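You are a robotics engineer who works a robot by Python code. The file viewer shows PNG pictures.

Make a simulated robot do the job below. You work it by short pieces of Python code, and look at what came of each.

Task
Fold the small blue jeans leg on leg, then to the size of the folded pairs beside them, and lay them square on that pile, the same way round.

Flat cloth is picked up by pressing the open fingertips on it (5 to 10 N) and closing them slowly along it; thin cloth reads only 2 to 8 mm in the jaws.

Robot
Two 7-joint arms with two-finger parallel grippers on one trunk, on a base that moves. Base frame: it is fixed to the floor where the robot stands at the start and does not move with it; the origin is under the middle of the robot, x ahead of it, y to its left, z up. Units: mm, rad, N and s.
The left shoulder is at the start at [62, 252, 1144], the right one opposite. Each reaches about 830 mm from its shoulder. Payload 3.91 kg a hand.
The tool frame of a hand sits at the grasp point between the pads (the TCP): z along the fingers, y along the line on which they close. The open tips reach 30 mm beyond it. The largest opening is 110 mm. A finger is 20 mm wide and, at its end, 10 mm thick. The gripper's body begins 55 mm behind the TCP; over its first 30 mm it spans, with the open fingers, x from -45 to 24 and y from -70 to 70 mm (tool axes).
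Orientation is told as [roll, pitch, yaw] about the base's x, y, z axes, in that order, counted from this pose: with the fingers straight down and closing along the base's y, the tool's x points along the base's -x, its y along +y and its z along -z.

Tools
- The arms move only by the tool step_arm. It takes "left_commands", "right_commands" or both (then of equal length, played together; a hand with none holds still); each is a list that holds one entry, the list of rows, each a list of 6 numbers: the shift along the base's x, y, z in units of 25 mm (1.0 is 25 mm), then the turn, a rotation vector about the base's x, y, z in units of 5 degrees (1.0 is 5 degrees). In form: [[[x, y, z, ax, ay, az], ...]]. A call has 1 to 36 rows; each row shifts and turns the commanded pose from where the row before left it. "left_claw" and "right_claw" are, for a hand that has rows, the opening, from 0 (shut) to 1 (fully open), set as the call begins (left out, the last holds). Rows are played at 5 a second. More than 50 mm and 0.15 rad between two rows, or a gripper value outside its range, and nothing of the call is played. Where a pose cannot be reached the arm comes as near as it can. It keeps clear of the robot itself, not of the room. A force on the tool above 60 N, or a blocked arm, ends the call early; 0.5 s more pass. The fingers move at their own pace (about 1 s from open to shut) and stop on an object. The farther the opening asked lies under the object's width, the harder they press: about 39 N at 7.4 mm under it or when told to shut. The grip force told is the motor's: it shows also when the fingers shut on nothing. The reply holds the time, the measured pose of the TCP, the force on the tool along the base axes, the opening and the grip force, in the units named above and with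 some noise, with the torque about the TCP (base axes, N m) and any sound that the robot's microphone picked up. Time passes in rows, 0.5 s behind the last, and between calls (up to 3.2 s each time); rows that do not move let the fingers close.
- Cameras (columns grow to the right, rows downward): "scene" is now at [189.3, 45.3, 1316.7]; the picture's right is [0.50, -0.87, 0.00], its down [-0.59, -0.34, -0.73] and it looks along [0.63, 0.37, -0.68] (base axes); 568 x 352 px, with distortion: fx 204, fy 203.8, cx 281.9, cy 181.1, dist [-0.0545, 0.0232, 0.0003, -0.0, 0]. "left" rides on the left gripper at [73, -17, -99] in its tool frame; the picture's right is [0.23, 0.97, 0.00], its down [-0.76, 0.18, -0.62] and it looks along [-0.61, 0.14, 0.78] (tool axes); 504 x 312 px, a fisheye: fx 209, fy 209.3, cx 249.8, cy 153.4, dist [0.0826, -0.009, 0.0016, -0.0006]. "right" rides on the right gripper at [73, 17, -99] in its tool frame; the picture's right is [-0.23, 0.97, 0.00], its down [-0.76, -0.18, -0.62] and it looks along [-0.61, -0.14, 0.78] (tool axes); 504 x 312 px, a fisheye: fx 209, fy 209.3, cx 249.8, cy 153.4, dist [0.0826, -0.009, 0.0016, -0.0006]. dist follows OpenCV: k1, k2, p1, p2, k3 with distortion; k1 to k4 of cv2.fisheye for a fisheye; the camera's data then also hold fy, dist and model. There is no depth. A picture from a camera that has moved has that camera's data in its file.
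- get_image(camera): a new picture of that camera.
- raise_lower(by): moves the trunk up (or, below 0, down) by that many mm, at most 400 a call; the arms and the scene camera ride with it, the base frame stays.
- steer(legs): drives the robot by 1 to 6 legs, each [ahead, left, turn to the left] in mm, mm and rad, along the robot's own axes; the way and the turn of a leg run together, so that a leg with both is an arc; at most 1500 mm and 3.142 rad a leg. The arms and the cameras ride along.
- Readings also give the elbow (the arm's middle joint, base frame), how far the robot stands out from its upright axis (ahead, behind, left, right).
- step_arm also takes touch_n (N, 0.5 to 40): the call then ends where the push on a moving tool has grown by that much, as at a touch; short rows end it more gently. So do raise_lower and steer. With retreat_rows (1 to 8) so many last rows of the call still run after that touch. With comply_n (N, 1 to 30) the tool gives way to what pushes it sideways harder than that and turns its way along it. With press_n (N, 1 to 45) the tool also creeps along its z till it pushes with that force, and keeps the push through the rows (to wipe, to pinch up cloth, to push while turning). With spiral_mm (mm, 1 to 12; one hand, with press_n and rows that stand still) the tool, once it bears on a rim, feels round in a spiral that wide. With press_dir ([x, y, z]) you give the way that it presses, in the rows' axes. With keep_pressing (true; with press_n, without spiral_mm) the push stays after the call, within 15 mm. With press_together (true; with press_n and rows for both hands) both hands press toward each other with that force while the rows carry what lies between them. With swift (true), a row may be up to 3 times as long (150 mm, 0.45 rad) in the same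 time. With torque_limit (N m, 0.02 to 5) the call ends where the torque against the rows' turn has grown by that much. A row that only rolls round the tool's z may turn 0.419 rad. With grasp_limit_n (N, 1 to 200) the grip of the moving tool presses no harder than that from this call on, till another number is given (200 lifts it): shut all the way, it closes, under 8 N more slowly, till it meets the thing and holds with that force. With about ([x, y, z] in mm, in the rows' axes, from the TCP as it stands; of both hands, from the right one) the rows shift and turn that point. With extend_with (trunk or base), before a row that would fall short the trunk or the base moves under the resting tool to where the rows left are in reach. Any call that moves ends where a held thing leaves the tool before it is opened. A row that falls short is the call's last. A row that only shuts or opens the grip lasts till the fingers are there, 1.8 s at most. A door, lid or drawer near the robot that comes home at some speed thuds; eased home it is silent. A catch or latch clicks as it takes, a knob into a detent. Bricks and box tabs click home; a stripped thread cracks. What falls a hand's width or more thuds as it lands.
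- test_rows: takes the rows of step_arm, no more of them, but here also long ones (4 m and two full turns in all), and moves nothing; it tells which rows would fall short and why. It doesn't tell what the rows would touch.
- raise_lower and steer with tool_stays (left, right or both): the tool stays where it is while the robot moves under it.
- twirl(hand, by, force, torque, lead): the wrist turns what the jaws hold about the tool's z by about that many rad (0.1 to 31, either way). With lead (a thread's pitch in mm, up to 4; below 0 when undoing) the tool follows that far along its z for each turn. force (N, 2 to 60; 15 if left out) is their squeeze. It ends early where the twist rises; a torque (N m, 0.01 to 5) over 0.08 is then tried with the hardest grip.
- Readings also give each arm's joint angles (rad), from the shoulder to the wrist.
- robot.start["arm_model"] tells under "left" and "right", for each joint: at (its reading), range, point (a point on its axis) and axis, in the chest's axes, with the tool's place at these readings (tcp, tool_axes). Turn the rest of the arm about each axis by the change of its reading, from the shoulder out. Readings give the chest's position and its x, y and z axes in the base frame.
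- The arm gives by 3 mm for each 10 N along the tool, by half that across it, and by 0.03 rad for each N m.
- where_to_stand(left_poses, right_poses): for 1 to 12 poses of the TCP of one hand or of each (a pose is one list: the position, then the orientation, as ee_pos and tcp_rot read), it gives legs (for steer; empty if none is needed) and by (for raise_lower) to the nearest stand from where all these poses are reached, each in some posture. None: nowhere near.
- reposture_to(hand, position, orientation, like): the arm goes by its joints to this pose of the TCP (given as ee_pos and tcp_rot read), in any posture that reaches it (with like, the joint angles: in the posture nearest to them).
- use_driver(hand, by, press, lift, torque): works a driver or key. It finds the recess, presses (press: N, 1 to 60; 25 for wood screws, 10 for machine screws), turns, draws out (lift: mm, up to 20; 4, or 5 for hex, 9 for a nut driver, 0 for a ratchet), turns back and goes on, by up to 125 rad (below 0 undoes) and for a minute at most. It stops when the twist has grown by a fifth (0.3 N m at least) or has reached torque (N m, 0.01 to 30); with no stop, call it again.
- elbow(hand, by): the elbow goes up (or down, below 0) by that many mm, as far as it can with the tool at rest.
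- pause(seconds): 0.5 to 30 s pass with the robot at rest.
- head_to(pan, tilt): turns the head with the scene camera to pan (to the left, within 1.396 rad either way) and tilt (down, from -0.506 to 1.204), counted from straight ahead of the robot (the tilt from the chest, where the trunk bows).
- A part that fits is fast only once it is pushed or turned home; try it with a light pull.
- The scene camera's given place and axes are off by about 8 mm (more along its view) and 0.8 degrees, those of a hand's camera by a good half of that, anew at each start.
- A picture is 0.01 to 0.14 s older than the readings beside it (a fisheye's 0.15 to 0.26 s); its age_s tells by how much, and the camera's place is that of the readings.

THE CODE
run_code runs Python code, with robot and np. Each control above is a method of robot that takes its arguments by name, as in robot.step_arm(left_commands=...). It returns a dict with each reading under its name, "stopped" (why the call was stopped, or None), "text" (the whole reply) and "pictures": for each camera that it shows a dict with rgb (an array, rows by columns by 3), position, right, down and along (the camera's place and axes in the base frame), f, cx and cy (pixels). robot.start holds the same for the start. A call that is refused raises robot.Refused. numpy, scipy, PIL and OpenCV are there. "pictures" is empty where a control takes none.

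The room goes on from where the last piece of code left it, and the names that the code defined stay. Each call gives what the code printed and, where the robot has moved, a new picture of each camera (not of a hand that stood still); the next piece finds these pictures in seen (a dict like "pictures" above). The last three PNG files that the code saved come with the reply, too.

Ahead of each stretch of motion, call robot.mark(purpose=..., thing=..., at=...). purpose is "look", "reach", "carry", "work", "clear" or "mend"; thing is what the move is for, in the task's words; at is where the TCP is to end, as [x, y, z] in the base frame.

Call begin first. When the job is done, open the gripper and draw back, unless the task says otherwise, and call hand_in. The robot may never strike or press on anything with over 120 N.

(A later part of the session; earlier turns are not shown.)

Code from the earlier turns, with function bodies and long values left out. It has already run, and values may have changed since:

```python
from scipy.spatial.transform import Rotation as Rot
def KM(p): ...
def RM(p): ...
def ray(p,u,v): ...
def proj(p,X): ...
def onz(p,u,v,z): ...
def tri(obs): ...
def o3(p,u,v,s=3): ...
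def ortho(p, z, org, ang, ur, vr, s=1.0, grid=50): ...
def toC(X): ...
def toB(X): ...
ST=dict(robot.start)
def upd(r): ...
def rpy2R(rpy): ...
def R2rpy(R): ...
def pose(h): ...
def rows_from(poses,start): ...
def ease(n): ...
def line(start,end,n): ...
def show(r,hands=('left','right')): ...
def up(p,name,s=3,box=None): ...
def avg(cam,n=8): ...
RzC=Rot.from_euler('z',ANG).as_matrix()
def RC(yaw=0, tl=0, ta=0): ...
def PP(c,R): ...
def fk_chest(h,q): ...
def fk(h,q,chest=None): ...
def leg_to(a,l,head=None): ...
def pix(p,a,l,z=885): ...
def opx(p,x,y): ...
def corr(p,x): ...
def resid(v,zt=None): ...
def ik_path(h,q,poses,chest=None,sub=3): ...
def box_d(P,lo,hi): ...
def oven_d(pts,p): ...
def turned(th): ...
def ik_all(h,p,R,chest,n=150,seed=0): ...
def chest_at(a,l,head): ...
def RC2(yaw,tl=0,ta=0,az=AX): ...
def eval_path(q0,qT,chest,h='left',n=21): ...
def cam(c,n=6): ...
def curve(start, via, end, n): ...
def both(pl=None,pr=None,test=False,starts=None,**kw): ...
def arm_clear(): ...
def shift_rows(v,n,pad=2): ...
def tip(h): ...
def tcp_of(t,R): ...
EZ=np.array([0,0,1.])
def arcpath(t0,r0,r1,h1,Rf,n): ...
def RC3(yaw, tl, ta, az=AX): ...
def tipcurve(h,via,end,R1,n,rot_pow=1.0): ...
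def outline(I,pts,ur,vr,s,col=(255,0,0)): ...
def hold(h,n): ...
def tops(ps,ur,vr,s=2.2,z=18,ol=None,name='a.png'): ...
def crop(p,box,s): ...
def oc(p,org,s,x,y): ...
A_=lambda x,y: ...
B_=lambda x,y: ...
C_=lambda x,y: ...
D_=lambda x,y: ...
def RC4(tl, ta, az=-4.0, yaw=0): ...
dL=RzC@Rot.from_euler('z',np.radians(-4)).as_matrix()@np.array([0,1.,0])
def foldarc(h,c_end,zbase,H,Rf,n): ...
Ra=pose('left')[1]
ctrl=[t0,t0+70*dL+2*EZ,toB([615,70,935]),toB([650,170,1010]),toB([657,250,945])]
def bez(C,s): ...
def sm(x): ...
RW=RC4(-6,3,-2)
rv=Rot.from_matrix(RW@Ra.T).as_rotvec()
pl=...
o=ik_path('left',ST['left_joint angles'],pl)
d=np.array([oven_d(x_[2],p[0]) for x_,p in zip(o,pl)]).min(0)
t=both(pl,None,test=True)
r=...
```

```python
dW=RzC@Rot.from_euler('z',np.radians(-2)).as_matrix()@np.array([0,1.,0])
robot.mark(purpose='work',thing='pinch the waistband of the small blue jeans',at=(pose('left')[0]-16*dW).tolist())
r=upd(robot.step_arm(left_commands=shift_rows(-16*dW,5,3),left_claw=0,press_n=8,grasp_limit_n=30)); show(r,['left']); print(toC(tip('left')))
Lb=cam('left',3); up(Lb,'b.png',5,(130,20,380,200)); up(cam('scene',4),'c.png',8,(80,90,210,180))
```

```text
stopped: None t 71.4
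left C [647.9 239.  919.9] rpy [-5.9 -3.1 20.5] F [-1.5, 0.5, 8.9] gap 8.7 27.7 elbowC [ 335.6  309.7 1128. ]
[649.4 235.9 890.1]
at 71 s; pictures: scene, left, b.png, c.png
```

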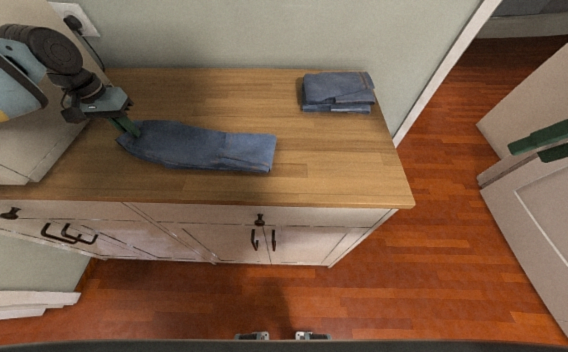

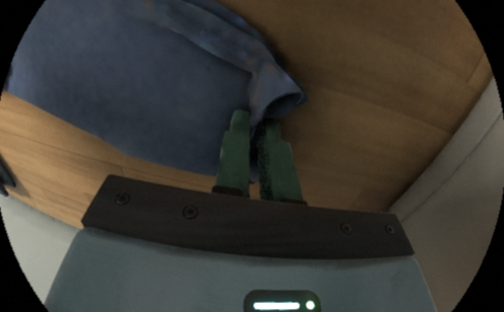

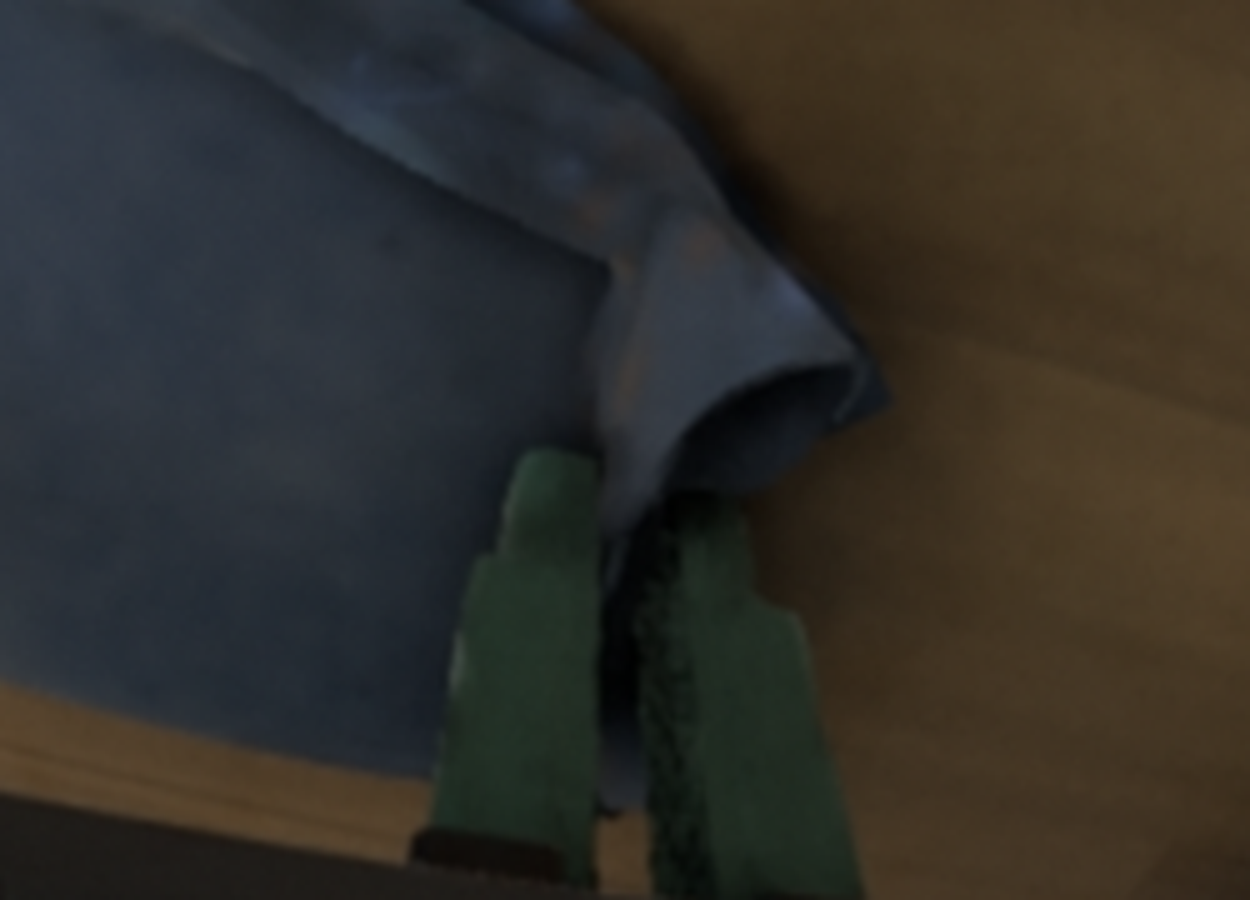

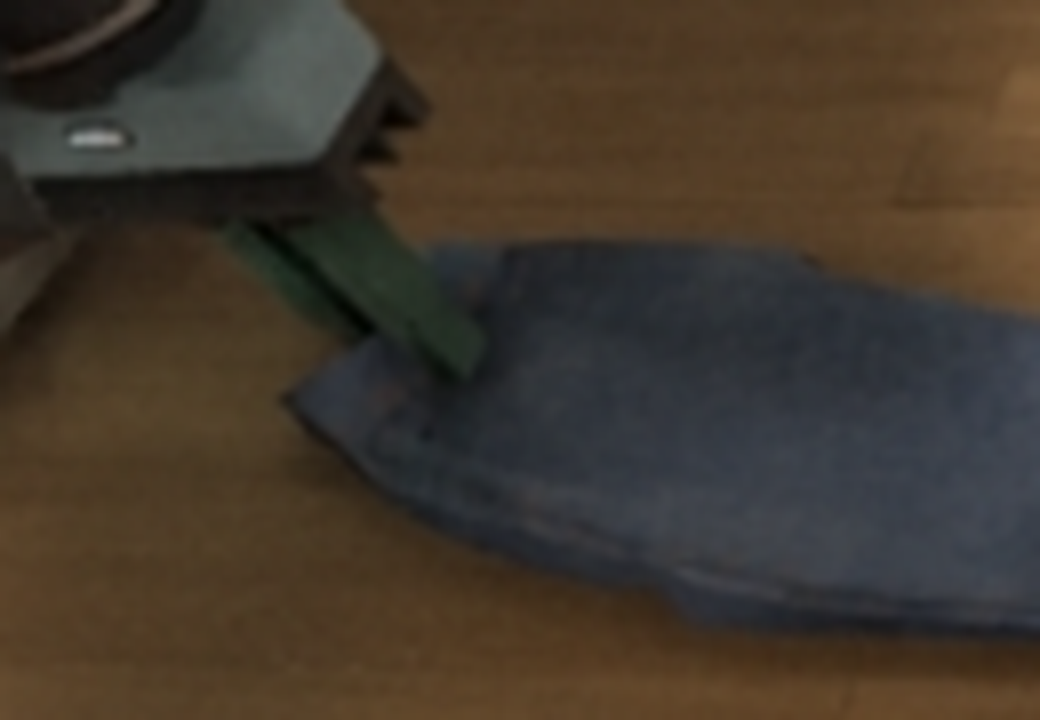

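```python
pl=foldarc('left',[635,-122,942],885,155,lambda s:RC4(-6+50*s,3+3*s,-2),27)
o=ik_path('left',ST['left_joint angles'],pl); d=np.min([oven_d(x_[2],p[0]) for x_,p in zip(o,pl)],0); t=both(pl,None,test=True); print(t,d,np.array2string(o[-1][0],precision=2))
if 'every row' in t and d.min()>85:
    robot.mark(purpose='work',thing='fold the waist end of the small blue jeans over the hem end',at=pl[-1][0].tolist())
    r=both(pl); arm_clear(); print(toC(tip('left')))
    P14=cam('scene'); L14=cam('left',4); R14=cam('right',4); tops([P14,L14],(490,760),(-250,200),3,30,None,'a.png'); up(L14,'b.png'); up(P14,'c.png',9,(160,95,320,195))
```

```text
every row is in reach [159.1  96.8  95.5 143.3] [ 2.1  -0.21 -1.88  0.88  1.32 -1.95  0.92]
stopped: None t 77.1
left C [ 630.2 -142.8  958.6] rpy [44.2 -4.3 15.9] F [0.3, 0.2, -0.1] gap 7.8 27.0 elbowC [ 426.1  -34.4 1168.1]
right C [ 474.4 -597.1 1058.3] rpy [15.3 -9.6 19.3] F [0.1, 0.1, -0.3] gap 59.7 0.0 elbowC [ 170.3 -768.7 1157. ]
left q [ 2.15 -0.24 -2.02  0.89  1.46 -1.88  0.94] oven [429.6 436.7 502.3 542.3] right q [ 2.34  1.51 -1.59  2.   -1.29  1.54 -2.58] chest [  94.3 -187.3 1151.5]
[ 634.  -122.2  937.1]
at 77 s; pictures: scene, left, a.png, b.png, c.png
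```

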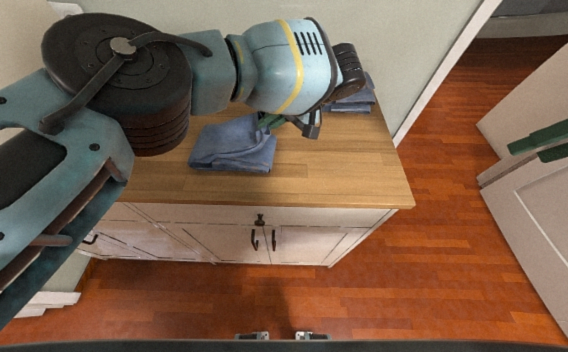

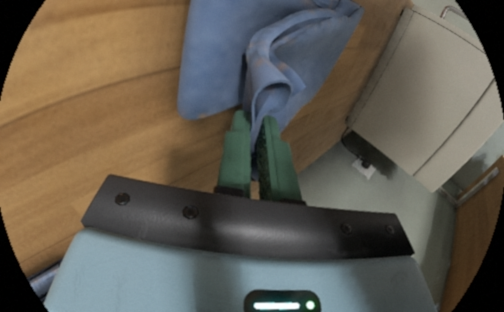

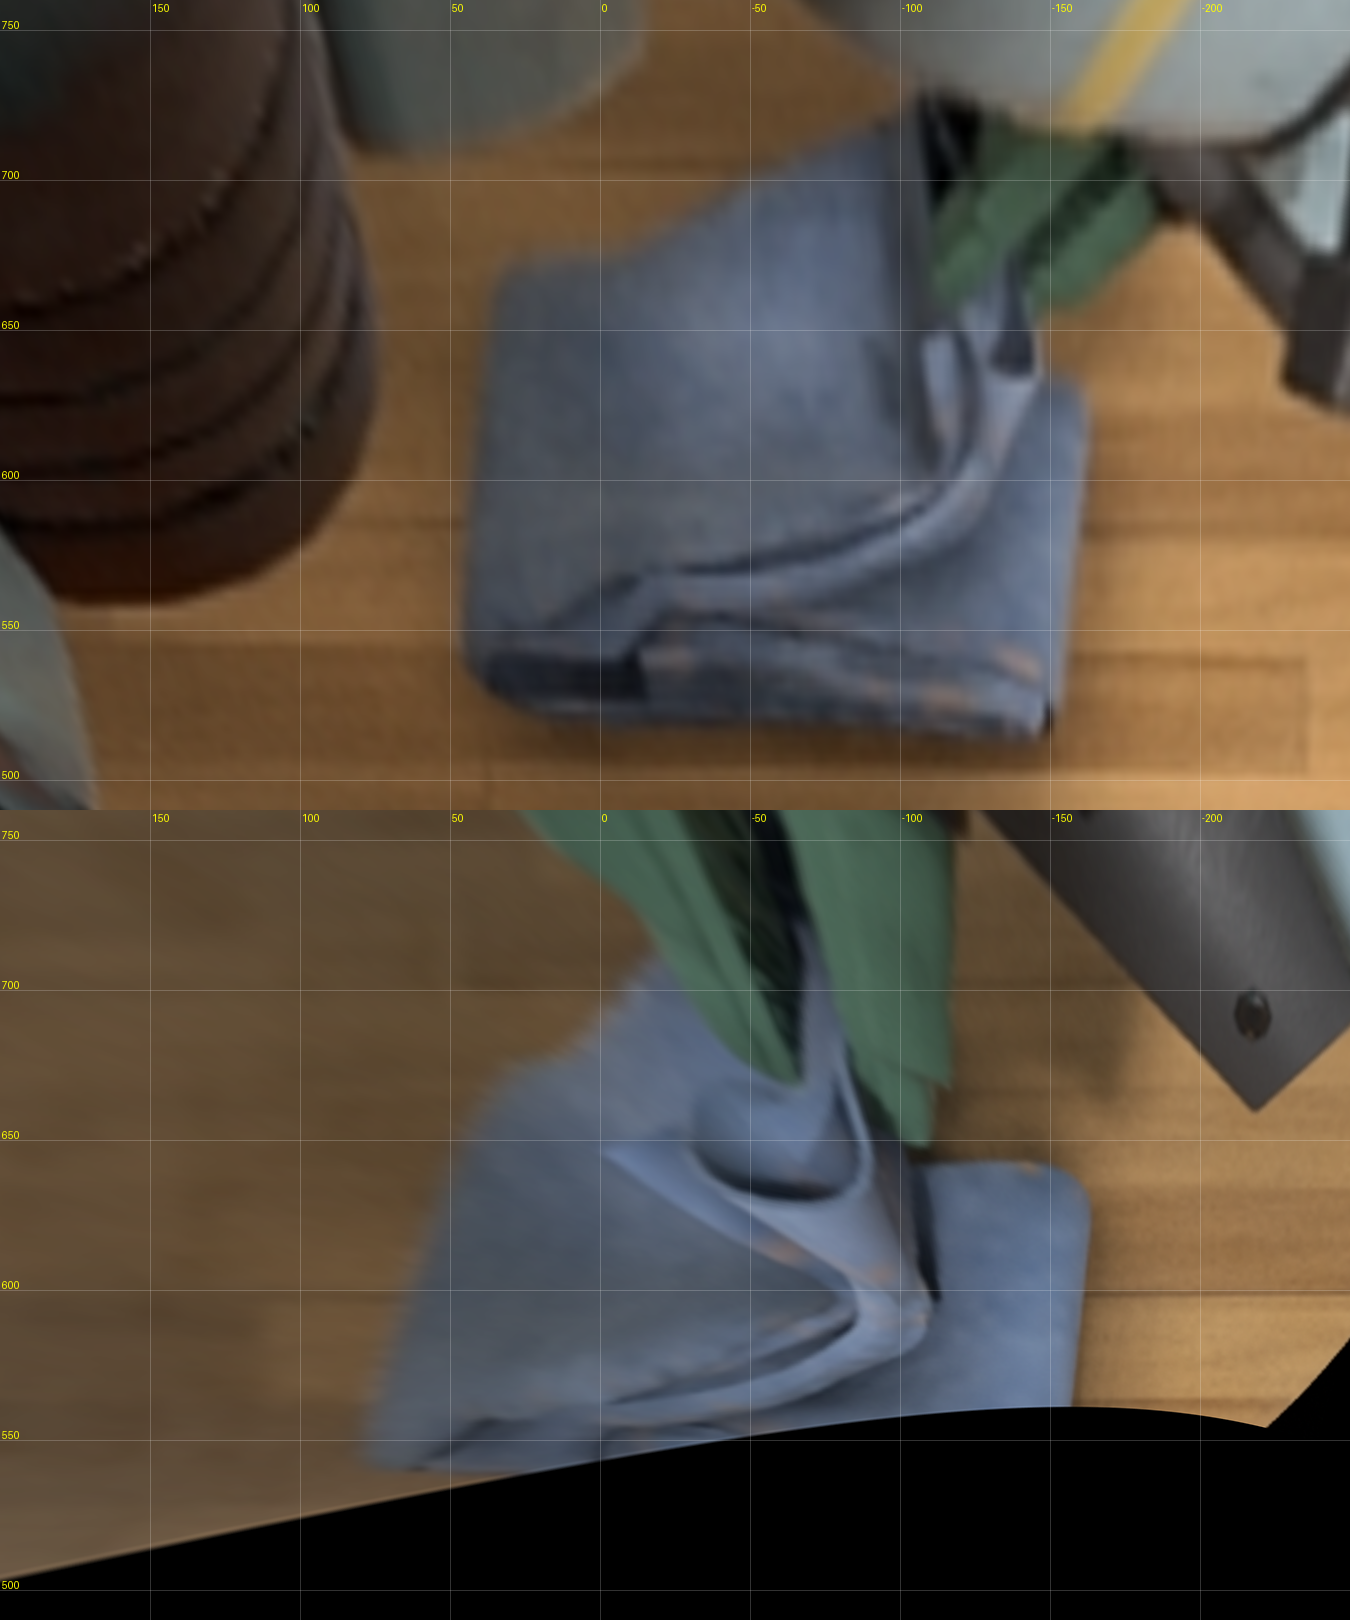

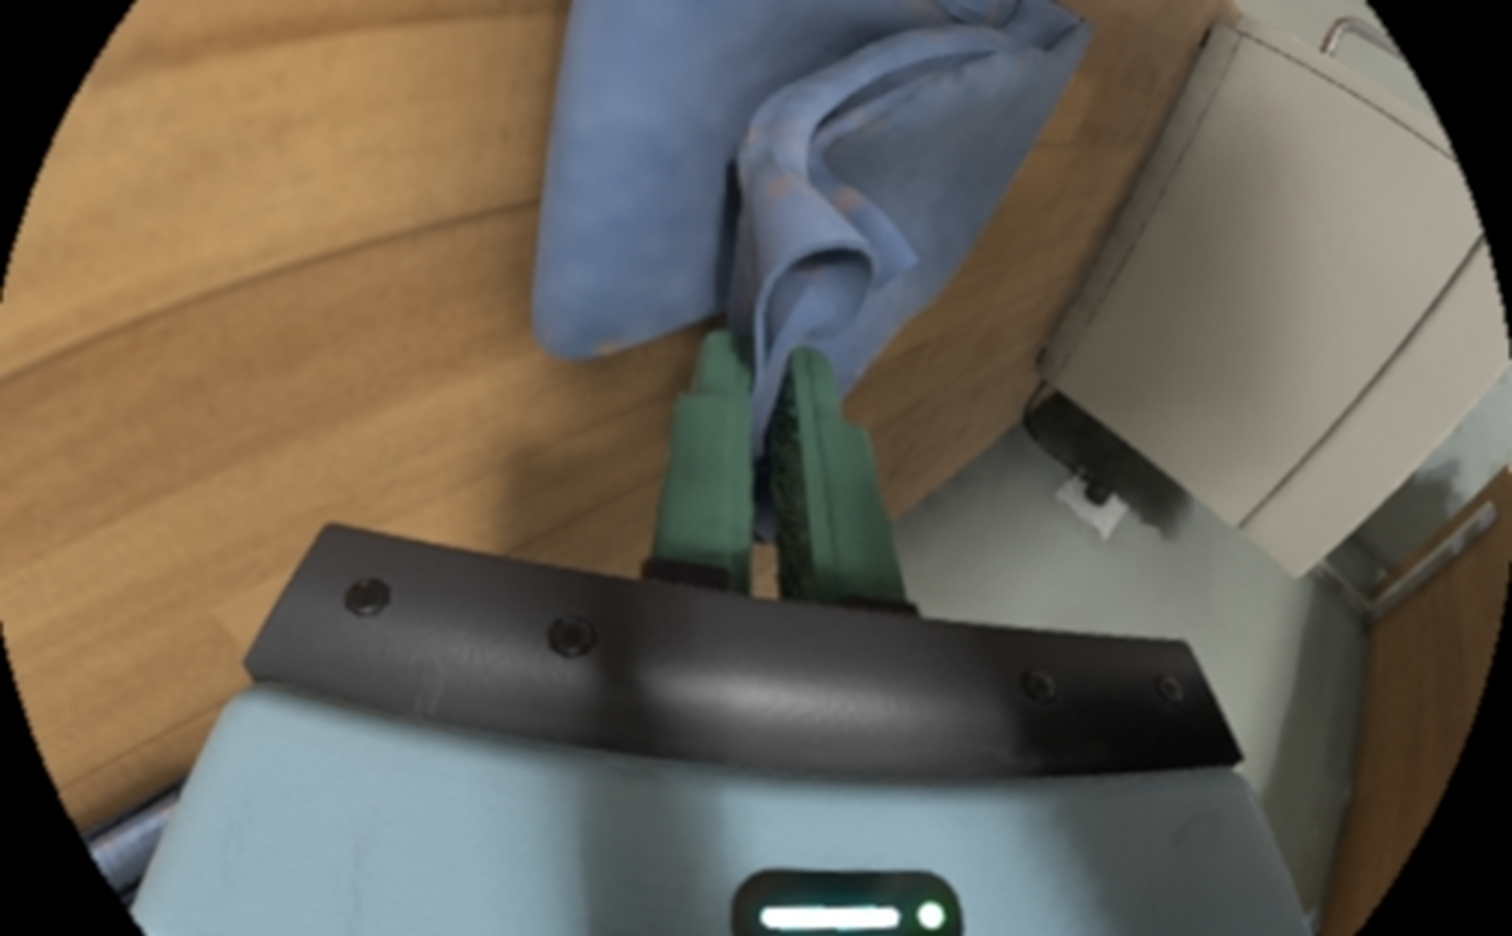

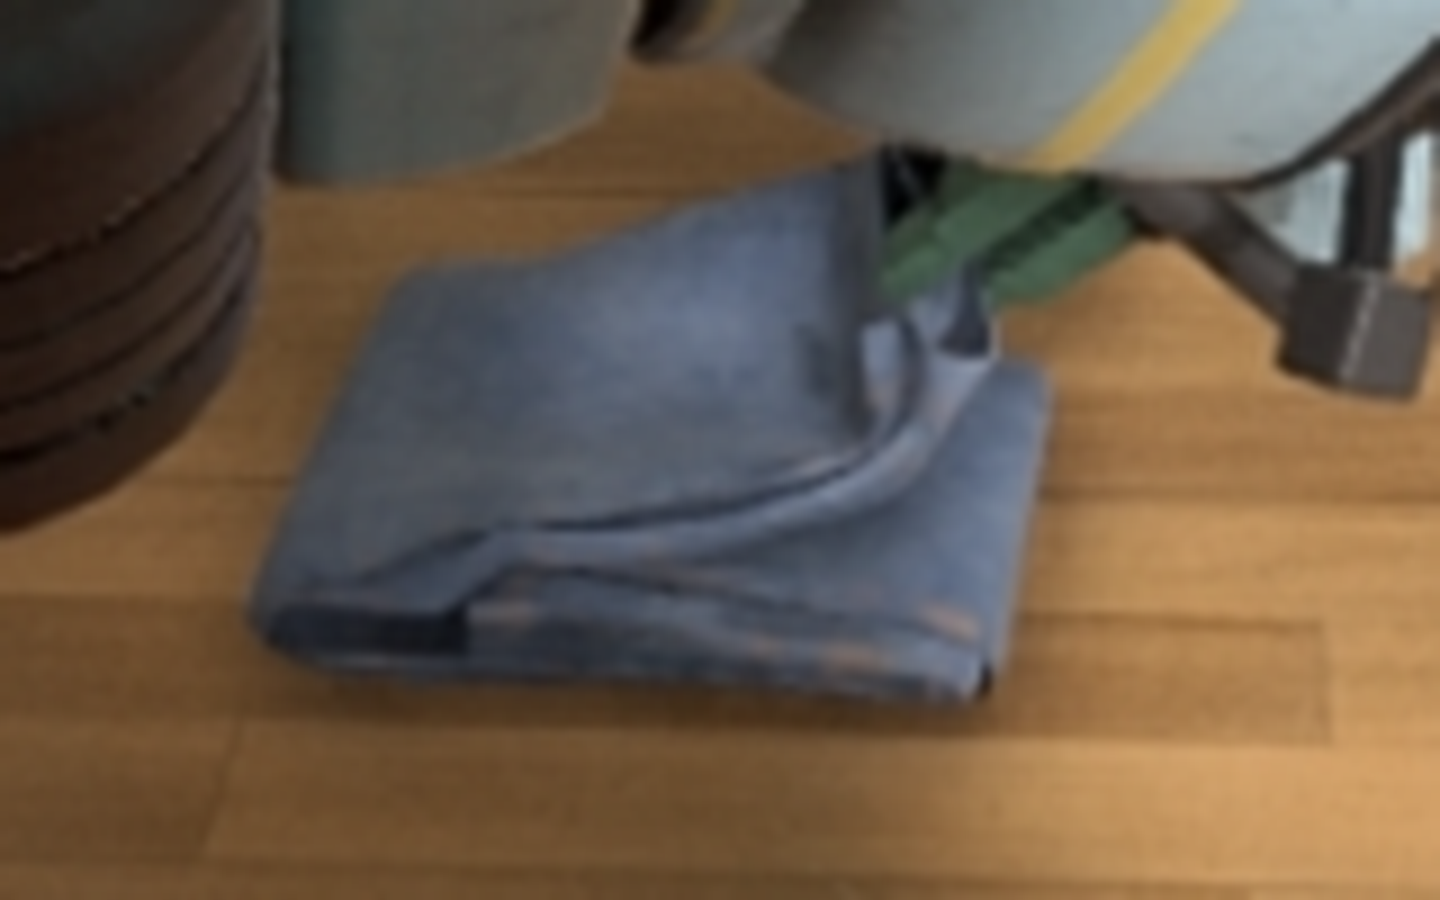

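```python
robot.mark(purpose='work',thing='lay the waistband of the small blue jeans down',at=toB([621,-147,947]).tolist())
Rl=RC4(48,6,-4)
pl=tipcurve('left',toB([628,-124,934]),toB([625,-125,927]),Rl,4)
s1=pl[-1]; t0=toB([625,-125,927])
ctrl=[t0,t0-50*dL+0*EZ,t0-62*dL+25*EZ,toB([610,-150,1000])]
Rn=RC4(25,10,-4); rv=Rot.from_matrix(Rn@Rl.T).as_rotvec()
pl2=[s1]+[tcp_of(bez(ctrl,s),Rot.from_rotvec(rv*sm((s-0.15)/0.85)).as_matrix()@Rl) for s in ease(10)]
t=both(pl+pl2,None,test=True); print(t)
if 'every row' in t:
    r=both(pl); print(toC(tip('left')))
    robot.mark(purpose='clear',thing='waistband of the small blue jeans',at=pl2[-1][0].tolist())
    r=both(pl2,left_claw=30/110); arm_clear()
    P15=cam('scene'); L15=cam('left',4); tops([P15,L15],(490,760),(-250,200),3,30,None,'a.png'); up(L15,'b.png'); up(P15,'c.png',9,(160,95,320,195))
```

```text
left hand would fall short: row 6, 7, 8 (row 6: the arm would meet the robot's body; short by 5.0 mm and 0.0 rad; another posture of the arm reaches the last pose; with extend_with the robot looks for a place from which the rows are in reach)
at 77 s; pictures: scene
```

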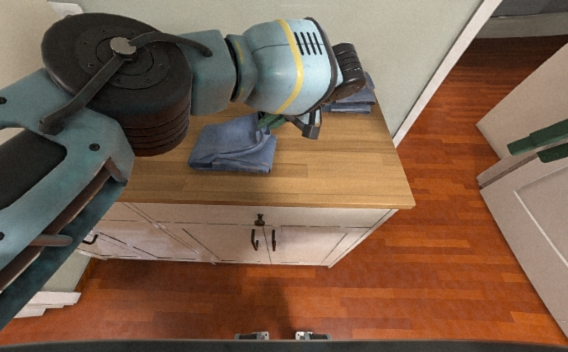

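```python
Rl=RC4(44,6,-4)
pl=tipcurve('left',toB([628,-124,934]),toB([625,-125,927]),Rl,4); s1=pl[-1]
Rn=RC4(12,8,-4); rv=Rot.from_matrix(Rn@Rl.T).as_rotvec()
pl2=[s1]+[tcp_of(bez(ctrl,s),Rot.from_rotvec(rv*min(1,1.25*s)).as_matrix()@Rl) for s in ease(10)]
t=both(pl+pl2,None,test=True); print(t)
if 'every row' in t:
    robot.mark(purpose='work',thing='lay the waistband of the small blue jeans down',at=pl[-1][0].tolist())
    r=both(pl); print(toC(tip('left')))
    robot.mark(purpose='clear',thing='waistband of the small blue jeans',at=pl2[-1][0].tolist())
    r=both(pl2,left_claw=30/110); arm_clear()
    P15=cam('scene'); L15=cam('left',4); tops([P15,L15],(490,760),(-250,200),3,30,None,'a.png'); up(L15,'b.png'); up(P15,'c.png',9,(160,95,320,195))
```

```text
every row is in reach
stopped: None t 78.3
left C [ 620.5 -145.7  948.7] rpy [43.9 -4.3 13.7] F [0.8, 0.4, -0.3] gap 7.8 27.7 elbowC [ 428.   -27.3 1171.9]
right C [ 474.4 -597.1 1058.4] rpy [15.3 -9.6 19.3] F [0.0, 0.1, -0.4] gap 59.7 0.1 elbowC [ 170.3 -768.7 1157. ]
[ 625.1 -125.3  927.1]
stopped: None t 80.9
left C [ 605.9 -156.2 1029.1] rpy [12.4 -7.5 16.3] F [0.2, 0.1, 0.2] gap 29.6 0.0 elbowC [ 432.6   77.6 1222. ]
right C [ 474.3 -597.3 1058.2] rpy [15.3 -9.6 19.3] F [0.2, -0.2, -0.4] gap 59.7 0.2 elbowC [ 170.5 -768.9 1158.1]
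left q [ 2.28  0.11 -1.72  1.33  1.62 -1.64  1.09] oven [325.7 325.7 402.3 556.6] right q [ 2.34  1.51 -1.59  2.   -1.29  1.54 -2.58] chest [  94.5 -187.4 1152.1]
at 81 s; pictures: scene, left, a.png, b.png, c.png
```

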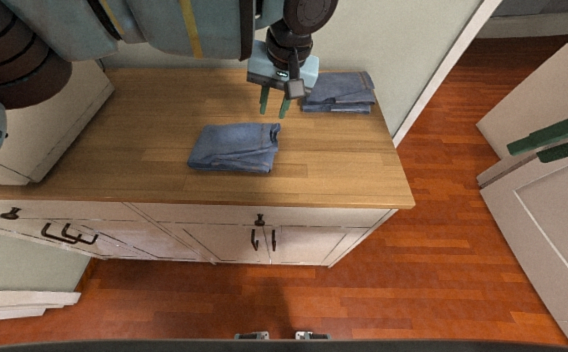

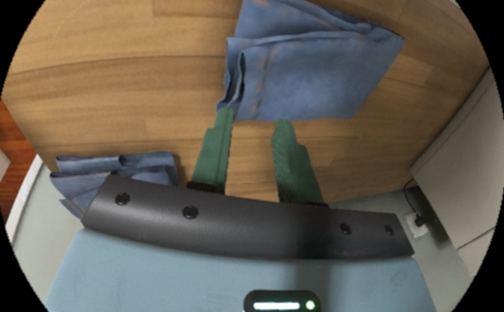

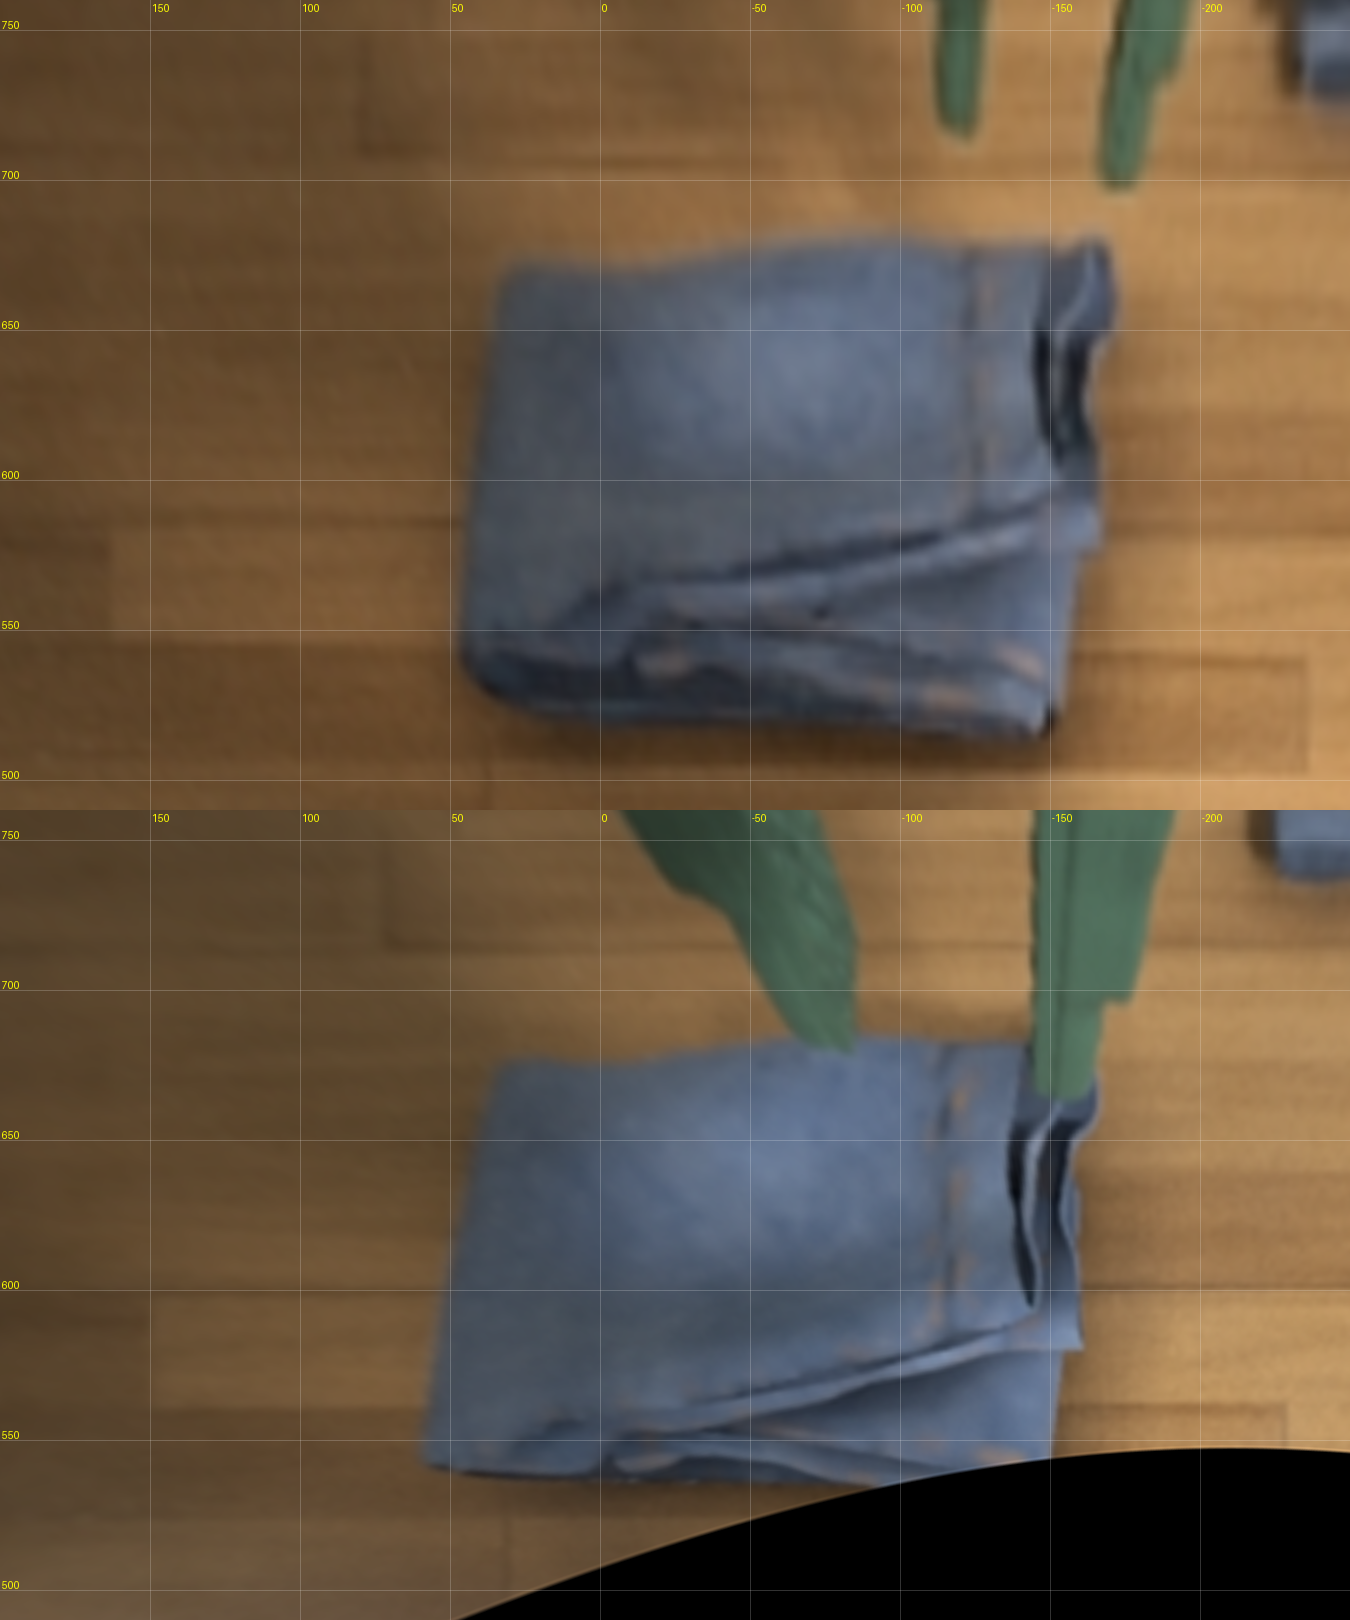

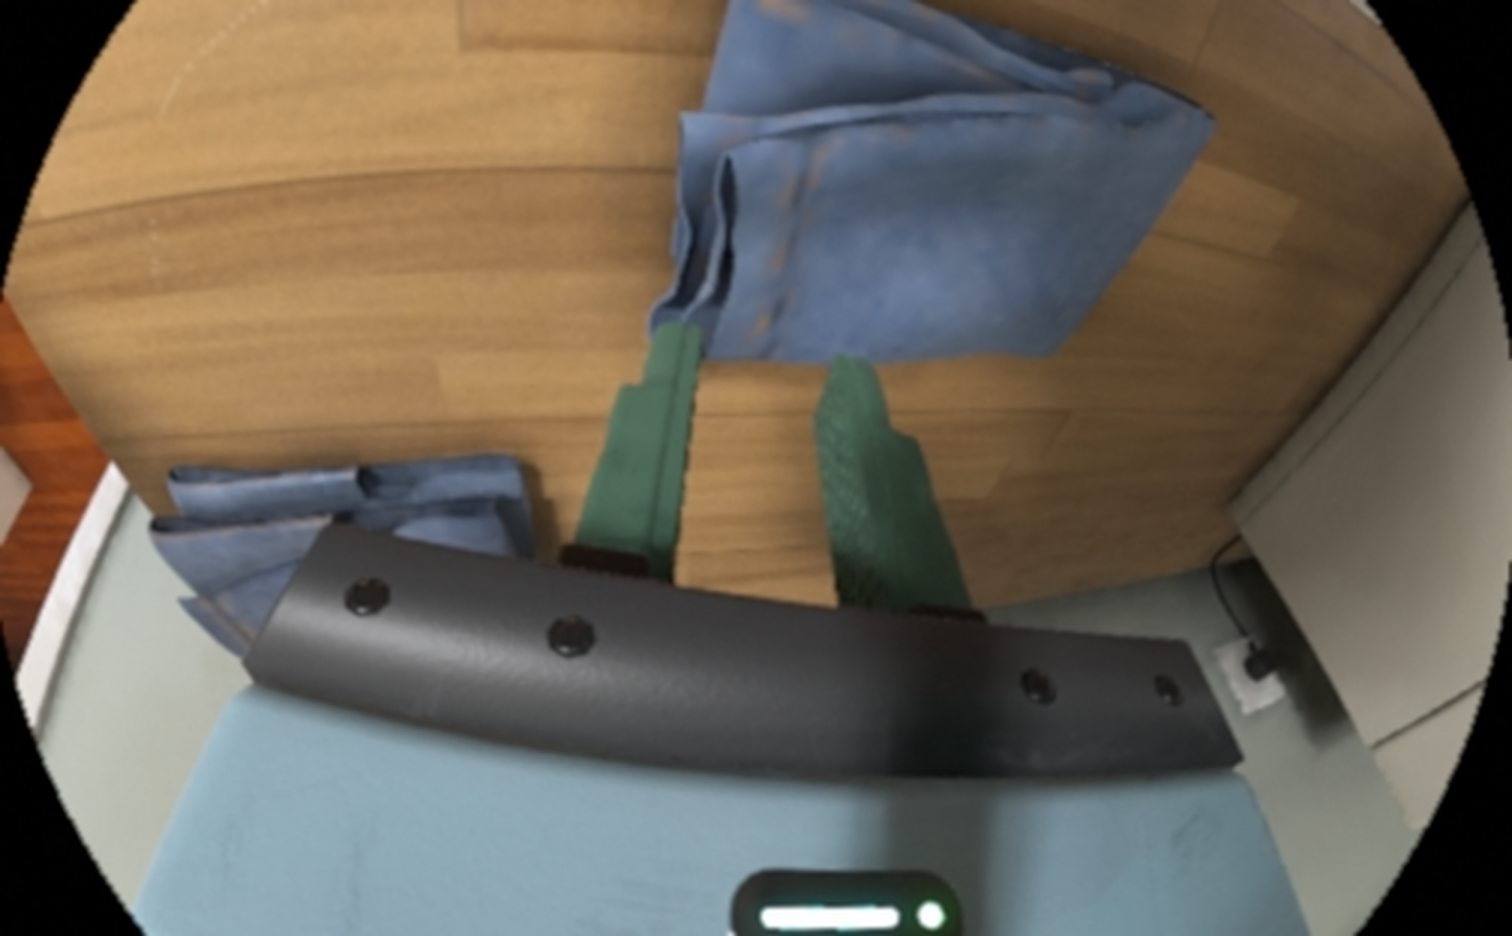

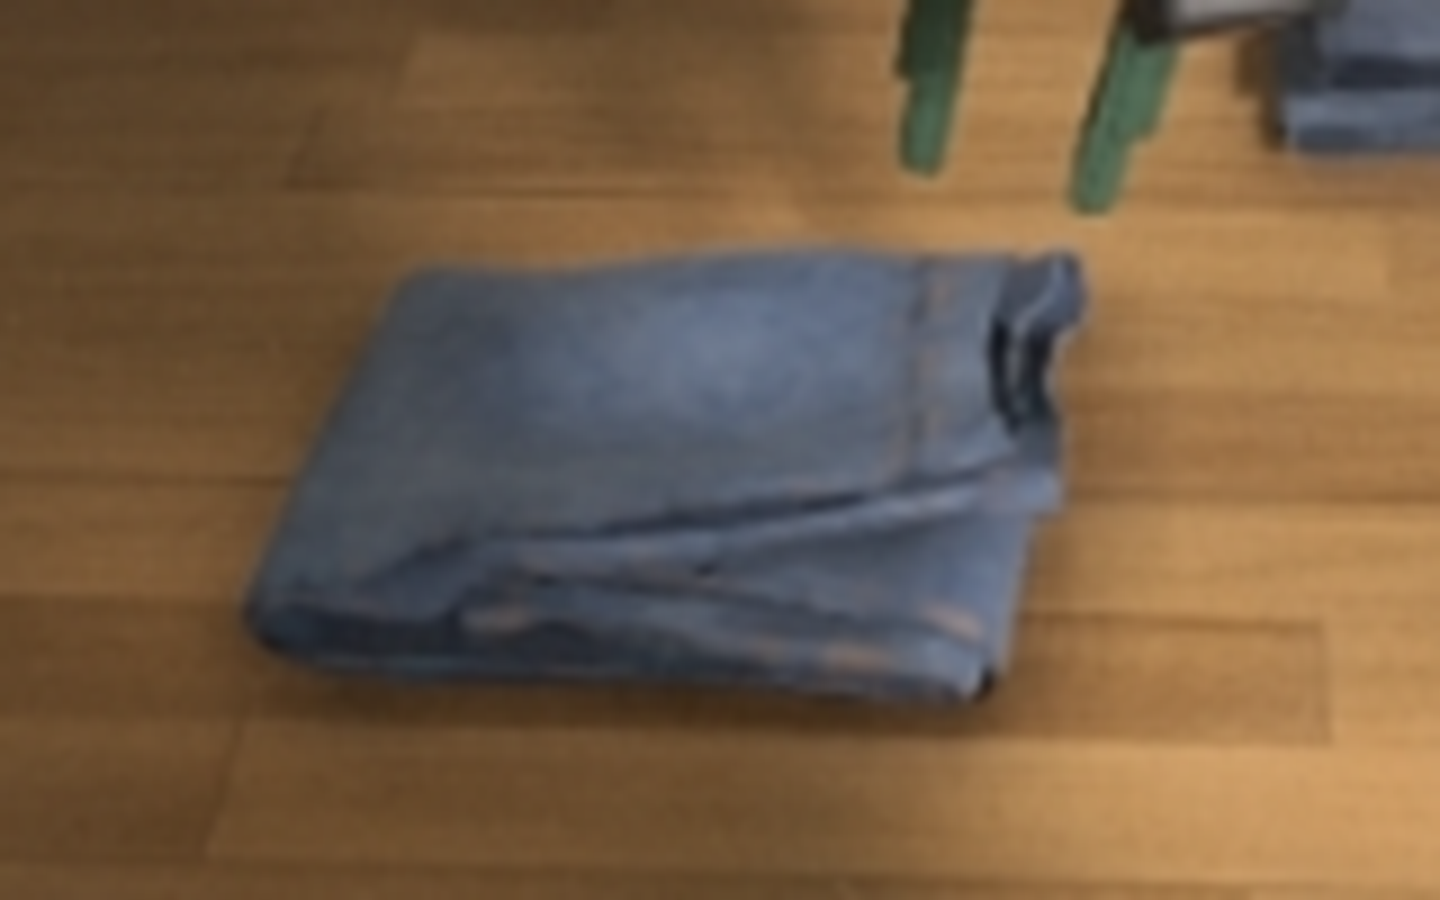

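```python
A_=lambda x,y:oc(P15,(160,95),9,x,y); B_=lambda x,y:oc(L15,(0,0),3,x,y)
for n,o in {'waist near low':[A_(1060,505),B_(682,115)],'waist near top':[A_(1020,455),B_(728,155)],'left near':[A_(255,600),B_(1213,120)],'left far':[A_(410,275),B_(1055,355)],'stitch':[A_(935,290),B_(762,325)]}.items():
    X,e=tri(o); print(n,toC(X),np.abs(e).max())
AZ=-4.5
RgL=RC4(-25,0,AZ); RgR=RC4(30,0,AZ)
pl=tipcurve('left',toB([610,0,1010]),toB([610,32,955]),RgL,13); pl=pl+[pl[-1]]*6
pr=tipcurve('right',toB([590,-230,1050]),toB([606,-145,958]),RgR,19)
o=ik_path('left',ST['left_joint angles'],pl); d=np.min([oven_d(x_[2],p[0]) for x_,p in zip(o,pl)],0); t=both(pl,pr,test=True); print(t,d)
if 'every row' in t and d.min()>90:
    robot.mark(purpose='reach',thing='the two ends of the folded small blue jeans',at=pr[-1][0].tolist())
    r=both(pl,pr,left_claw=50/110,right_claw=50/110); arm_clear()
    P16=cam('scene'); L16=cam('left',4); R16=cam('right',4); tops([L16,R16],(500,720),(-230,120),3.5,22,None,'a.png'); up(P16,'c.png',9,(150,85,320,195))
```

```text
waist near low [ 581.  -163.3  907.2] 3.4
waist near top [ 587.5 -151.3  921.4] 5.1
left near [539.7  41.3 917.6] 1.9
left far [672.   33.1 907.9] 1.5
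stitch [ 655.3 -126.1  917.5] 2.2
every row is in reach [165.1 147.3 149.9 275.3]
stopped: None t 85.0
left C [611.1  44.8 982.1] rpy [-25.   -0.2  17.6] F [-0.6, -0.2, 0.2] gap 49.6 0.0 elbowC [ 354.9  289.1 1144.9]
right C [ 605.4 -159.7  983.8] rpy [29.7  0.  17.6] F [-0.2, -0.1, -0.5] gap 49.6 0.1 elbowC [ 440.8 -518.7 1156.1]
left q [ 2.03  0.81 -1.54  1.49  1.94 -1.36  0.55] oven [165.  147.1 149.8 275.7] right q [ 2.07  0.35 -1.62  1.47 -1.32  1.06 -1.99] chest [  94.5 -187.2 1151.9]
at 85 s; pictures: scene, right, left, a.png, c.png
```

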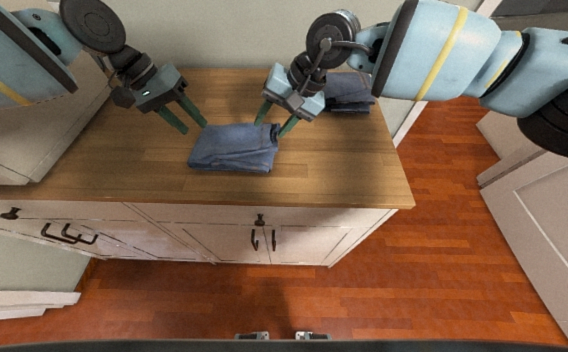

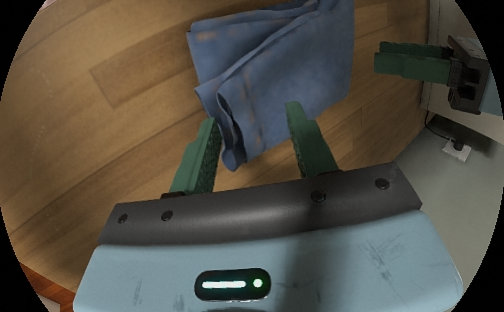

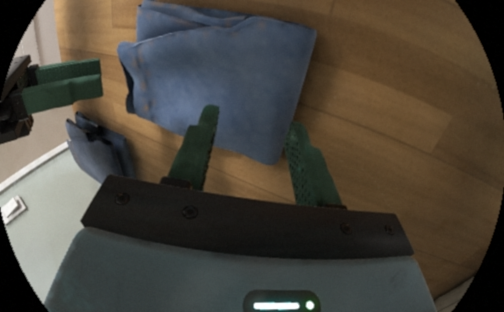

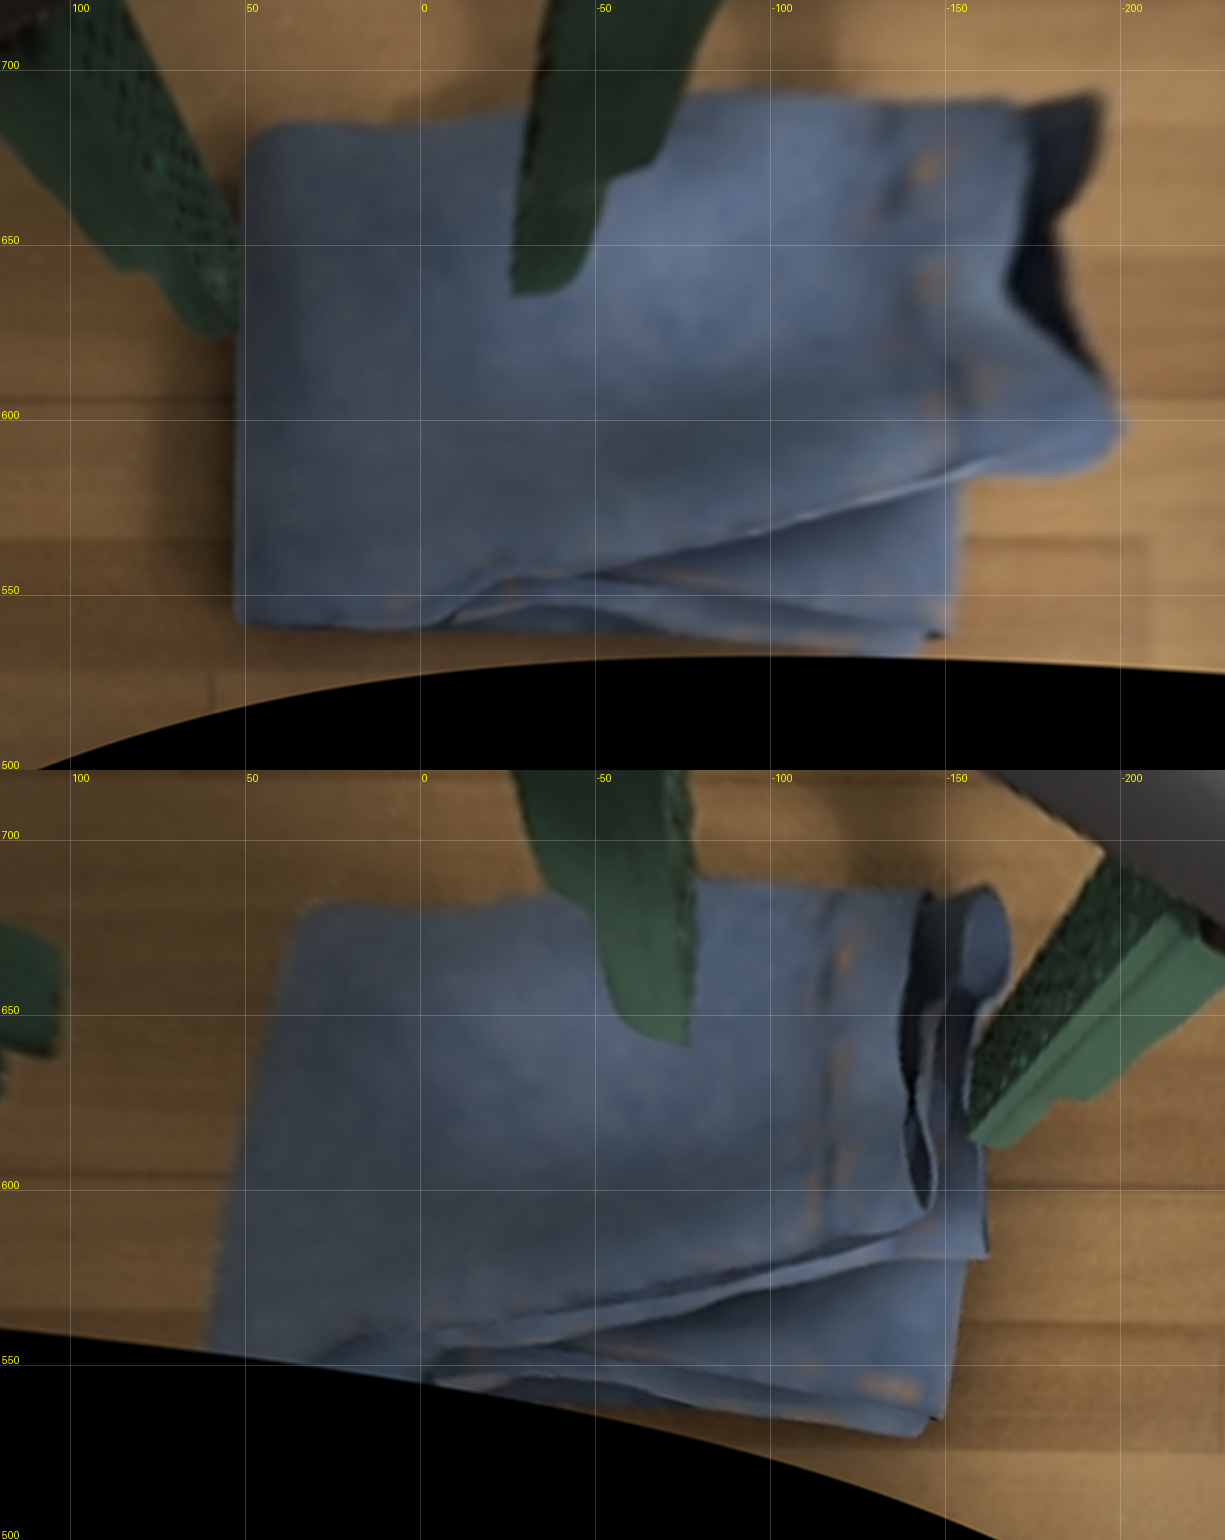

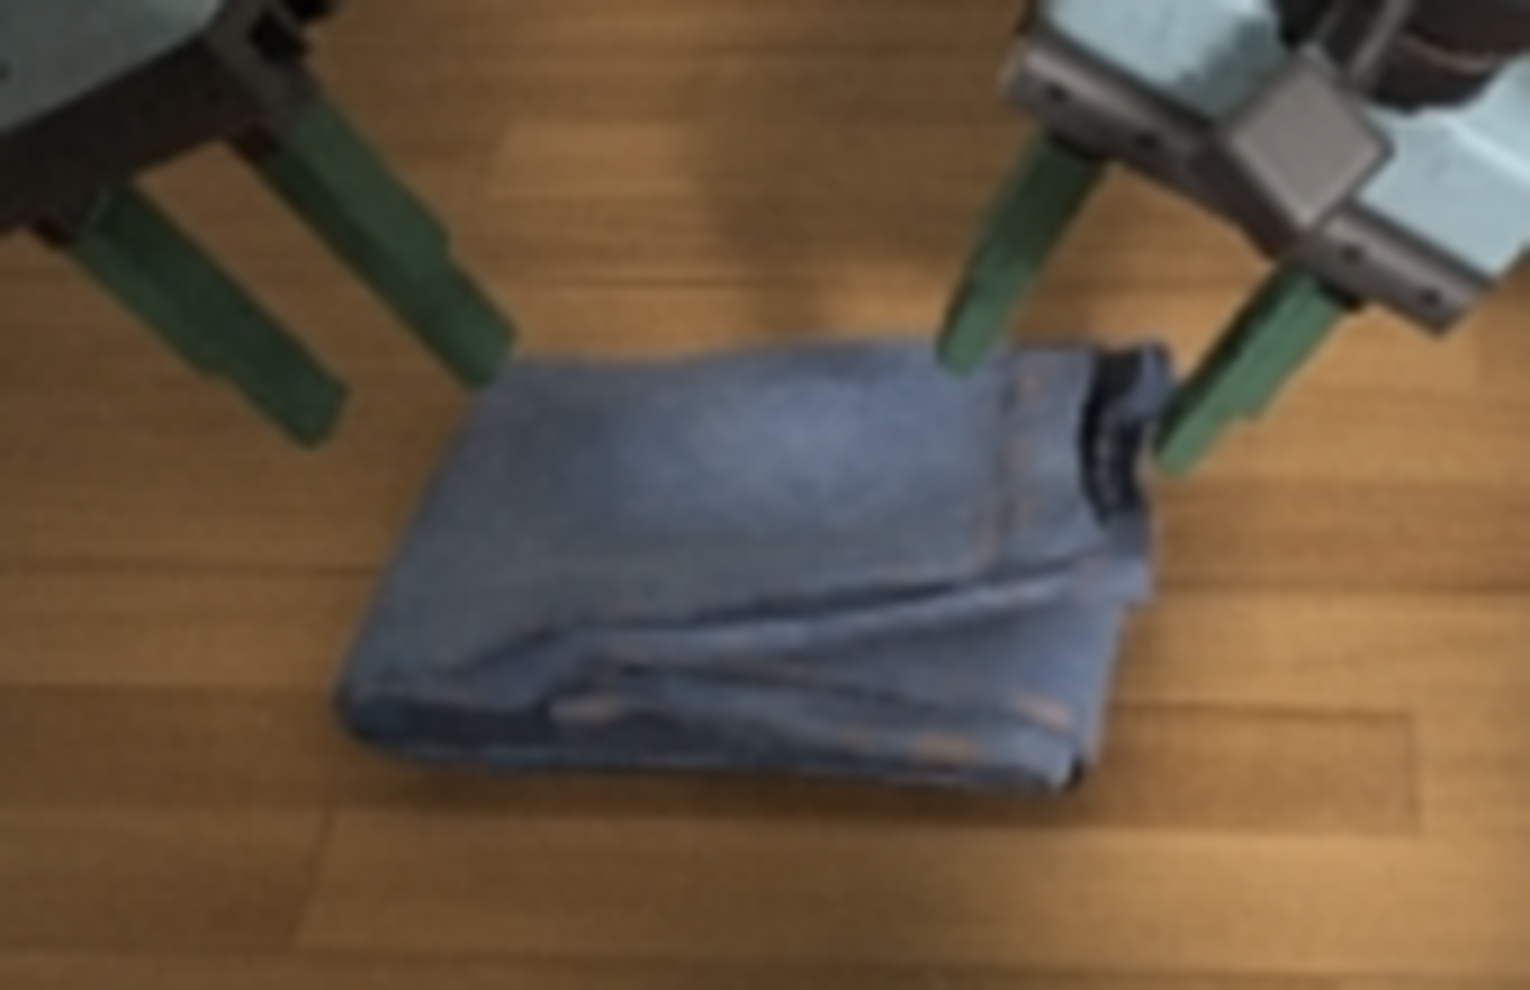

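```python
RgL=RC4(-25,0,-2); RgR=RC4(30,0,-4)
pl=line(pose('left'),tcp_of(toB([610,38,902]),RgL),7); pr=line(pose('right'),tcp_of(toB([607,-149.5,904]),RgR),7)
robot.mark(purpose='reach',thing='the two ends of the folded small blue jeans',at=pr[-1][0].tolist())
r=both(pl,pr)
if not r['stopped']:
    Z=[[[0.]*6]*4]; r=upd(robot.step_arm(left_commands=Z,right_commands=Z,press_n=5)); show(r); print(toC(tip('left')),toC(tip('right')))
up(cam('left',3),'a.png',5,(130,20,380,200)); up(cam('right',3),'b.png',5,(130,20,380,200)); up(cam('scene',4),'c.png',9,(150,95,320,195))
```

```text
stopped: None t 86.8
left C [610.4  50.5 929.3] rpy [-24.9  -0.1  19.9] F [-0.7, 0.1, 0.1] gap 49.6 0.0 elbowC [ 351.4  292.8 1120. ]
right C [ 605.7 -164.6  930.7] rpy [30.2  0.  18.1] F [-0.1, 0.2, -0.5] gap 49.6 0.0 elbowC [ 440.2 -523.  1126.1]
stopped: None t 87.8
left C [610.4  48.7 925. ] rpy [-24.8  -0.2  19.9] F [-2.1, 2.3, 6.5] gap 49.6 0.1 elbowC [ 351.9  291.4 1117.9]
right C [ 605.7 -160.9  923.9] rpy [30.2 -0.1 18. ] F [1.1, -1.0, 1.3] gap 49.6 0.1 elbowC [ 440.4 -518.9 1122.1]
[610.   36.1 897.8] [ 606.8 -145.9  898. ]
at 88 s; pictures: scene, right, left, a.png, b.png, c.png
```

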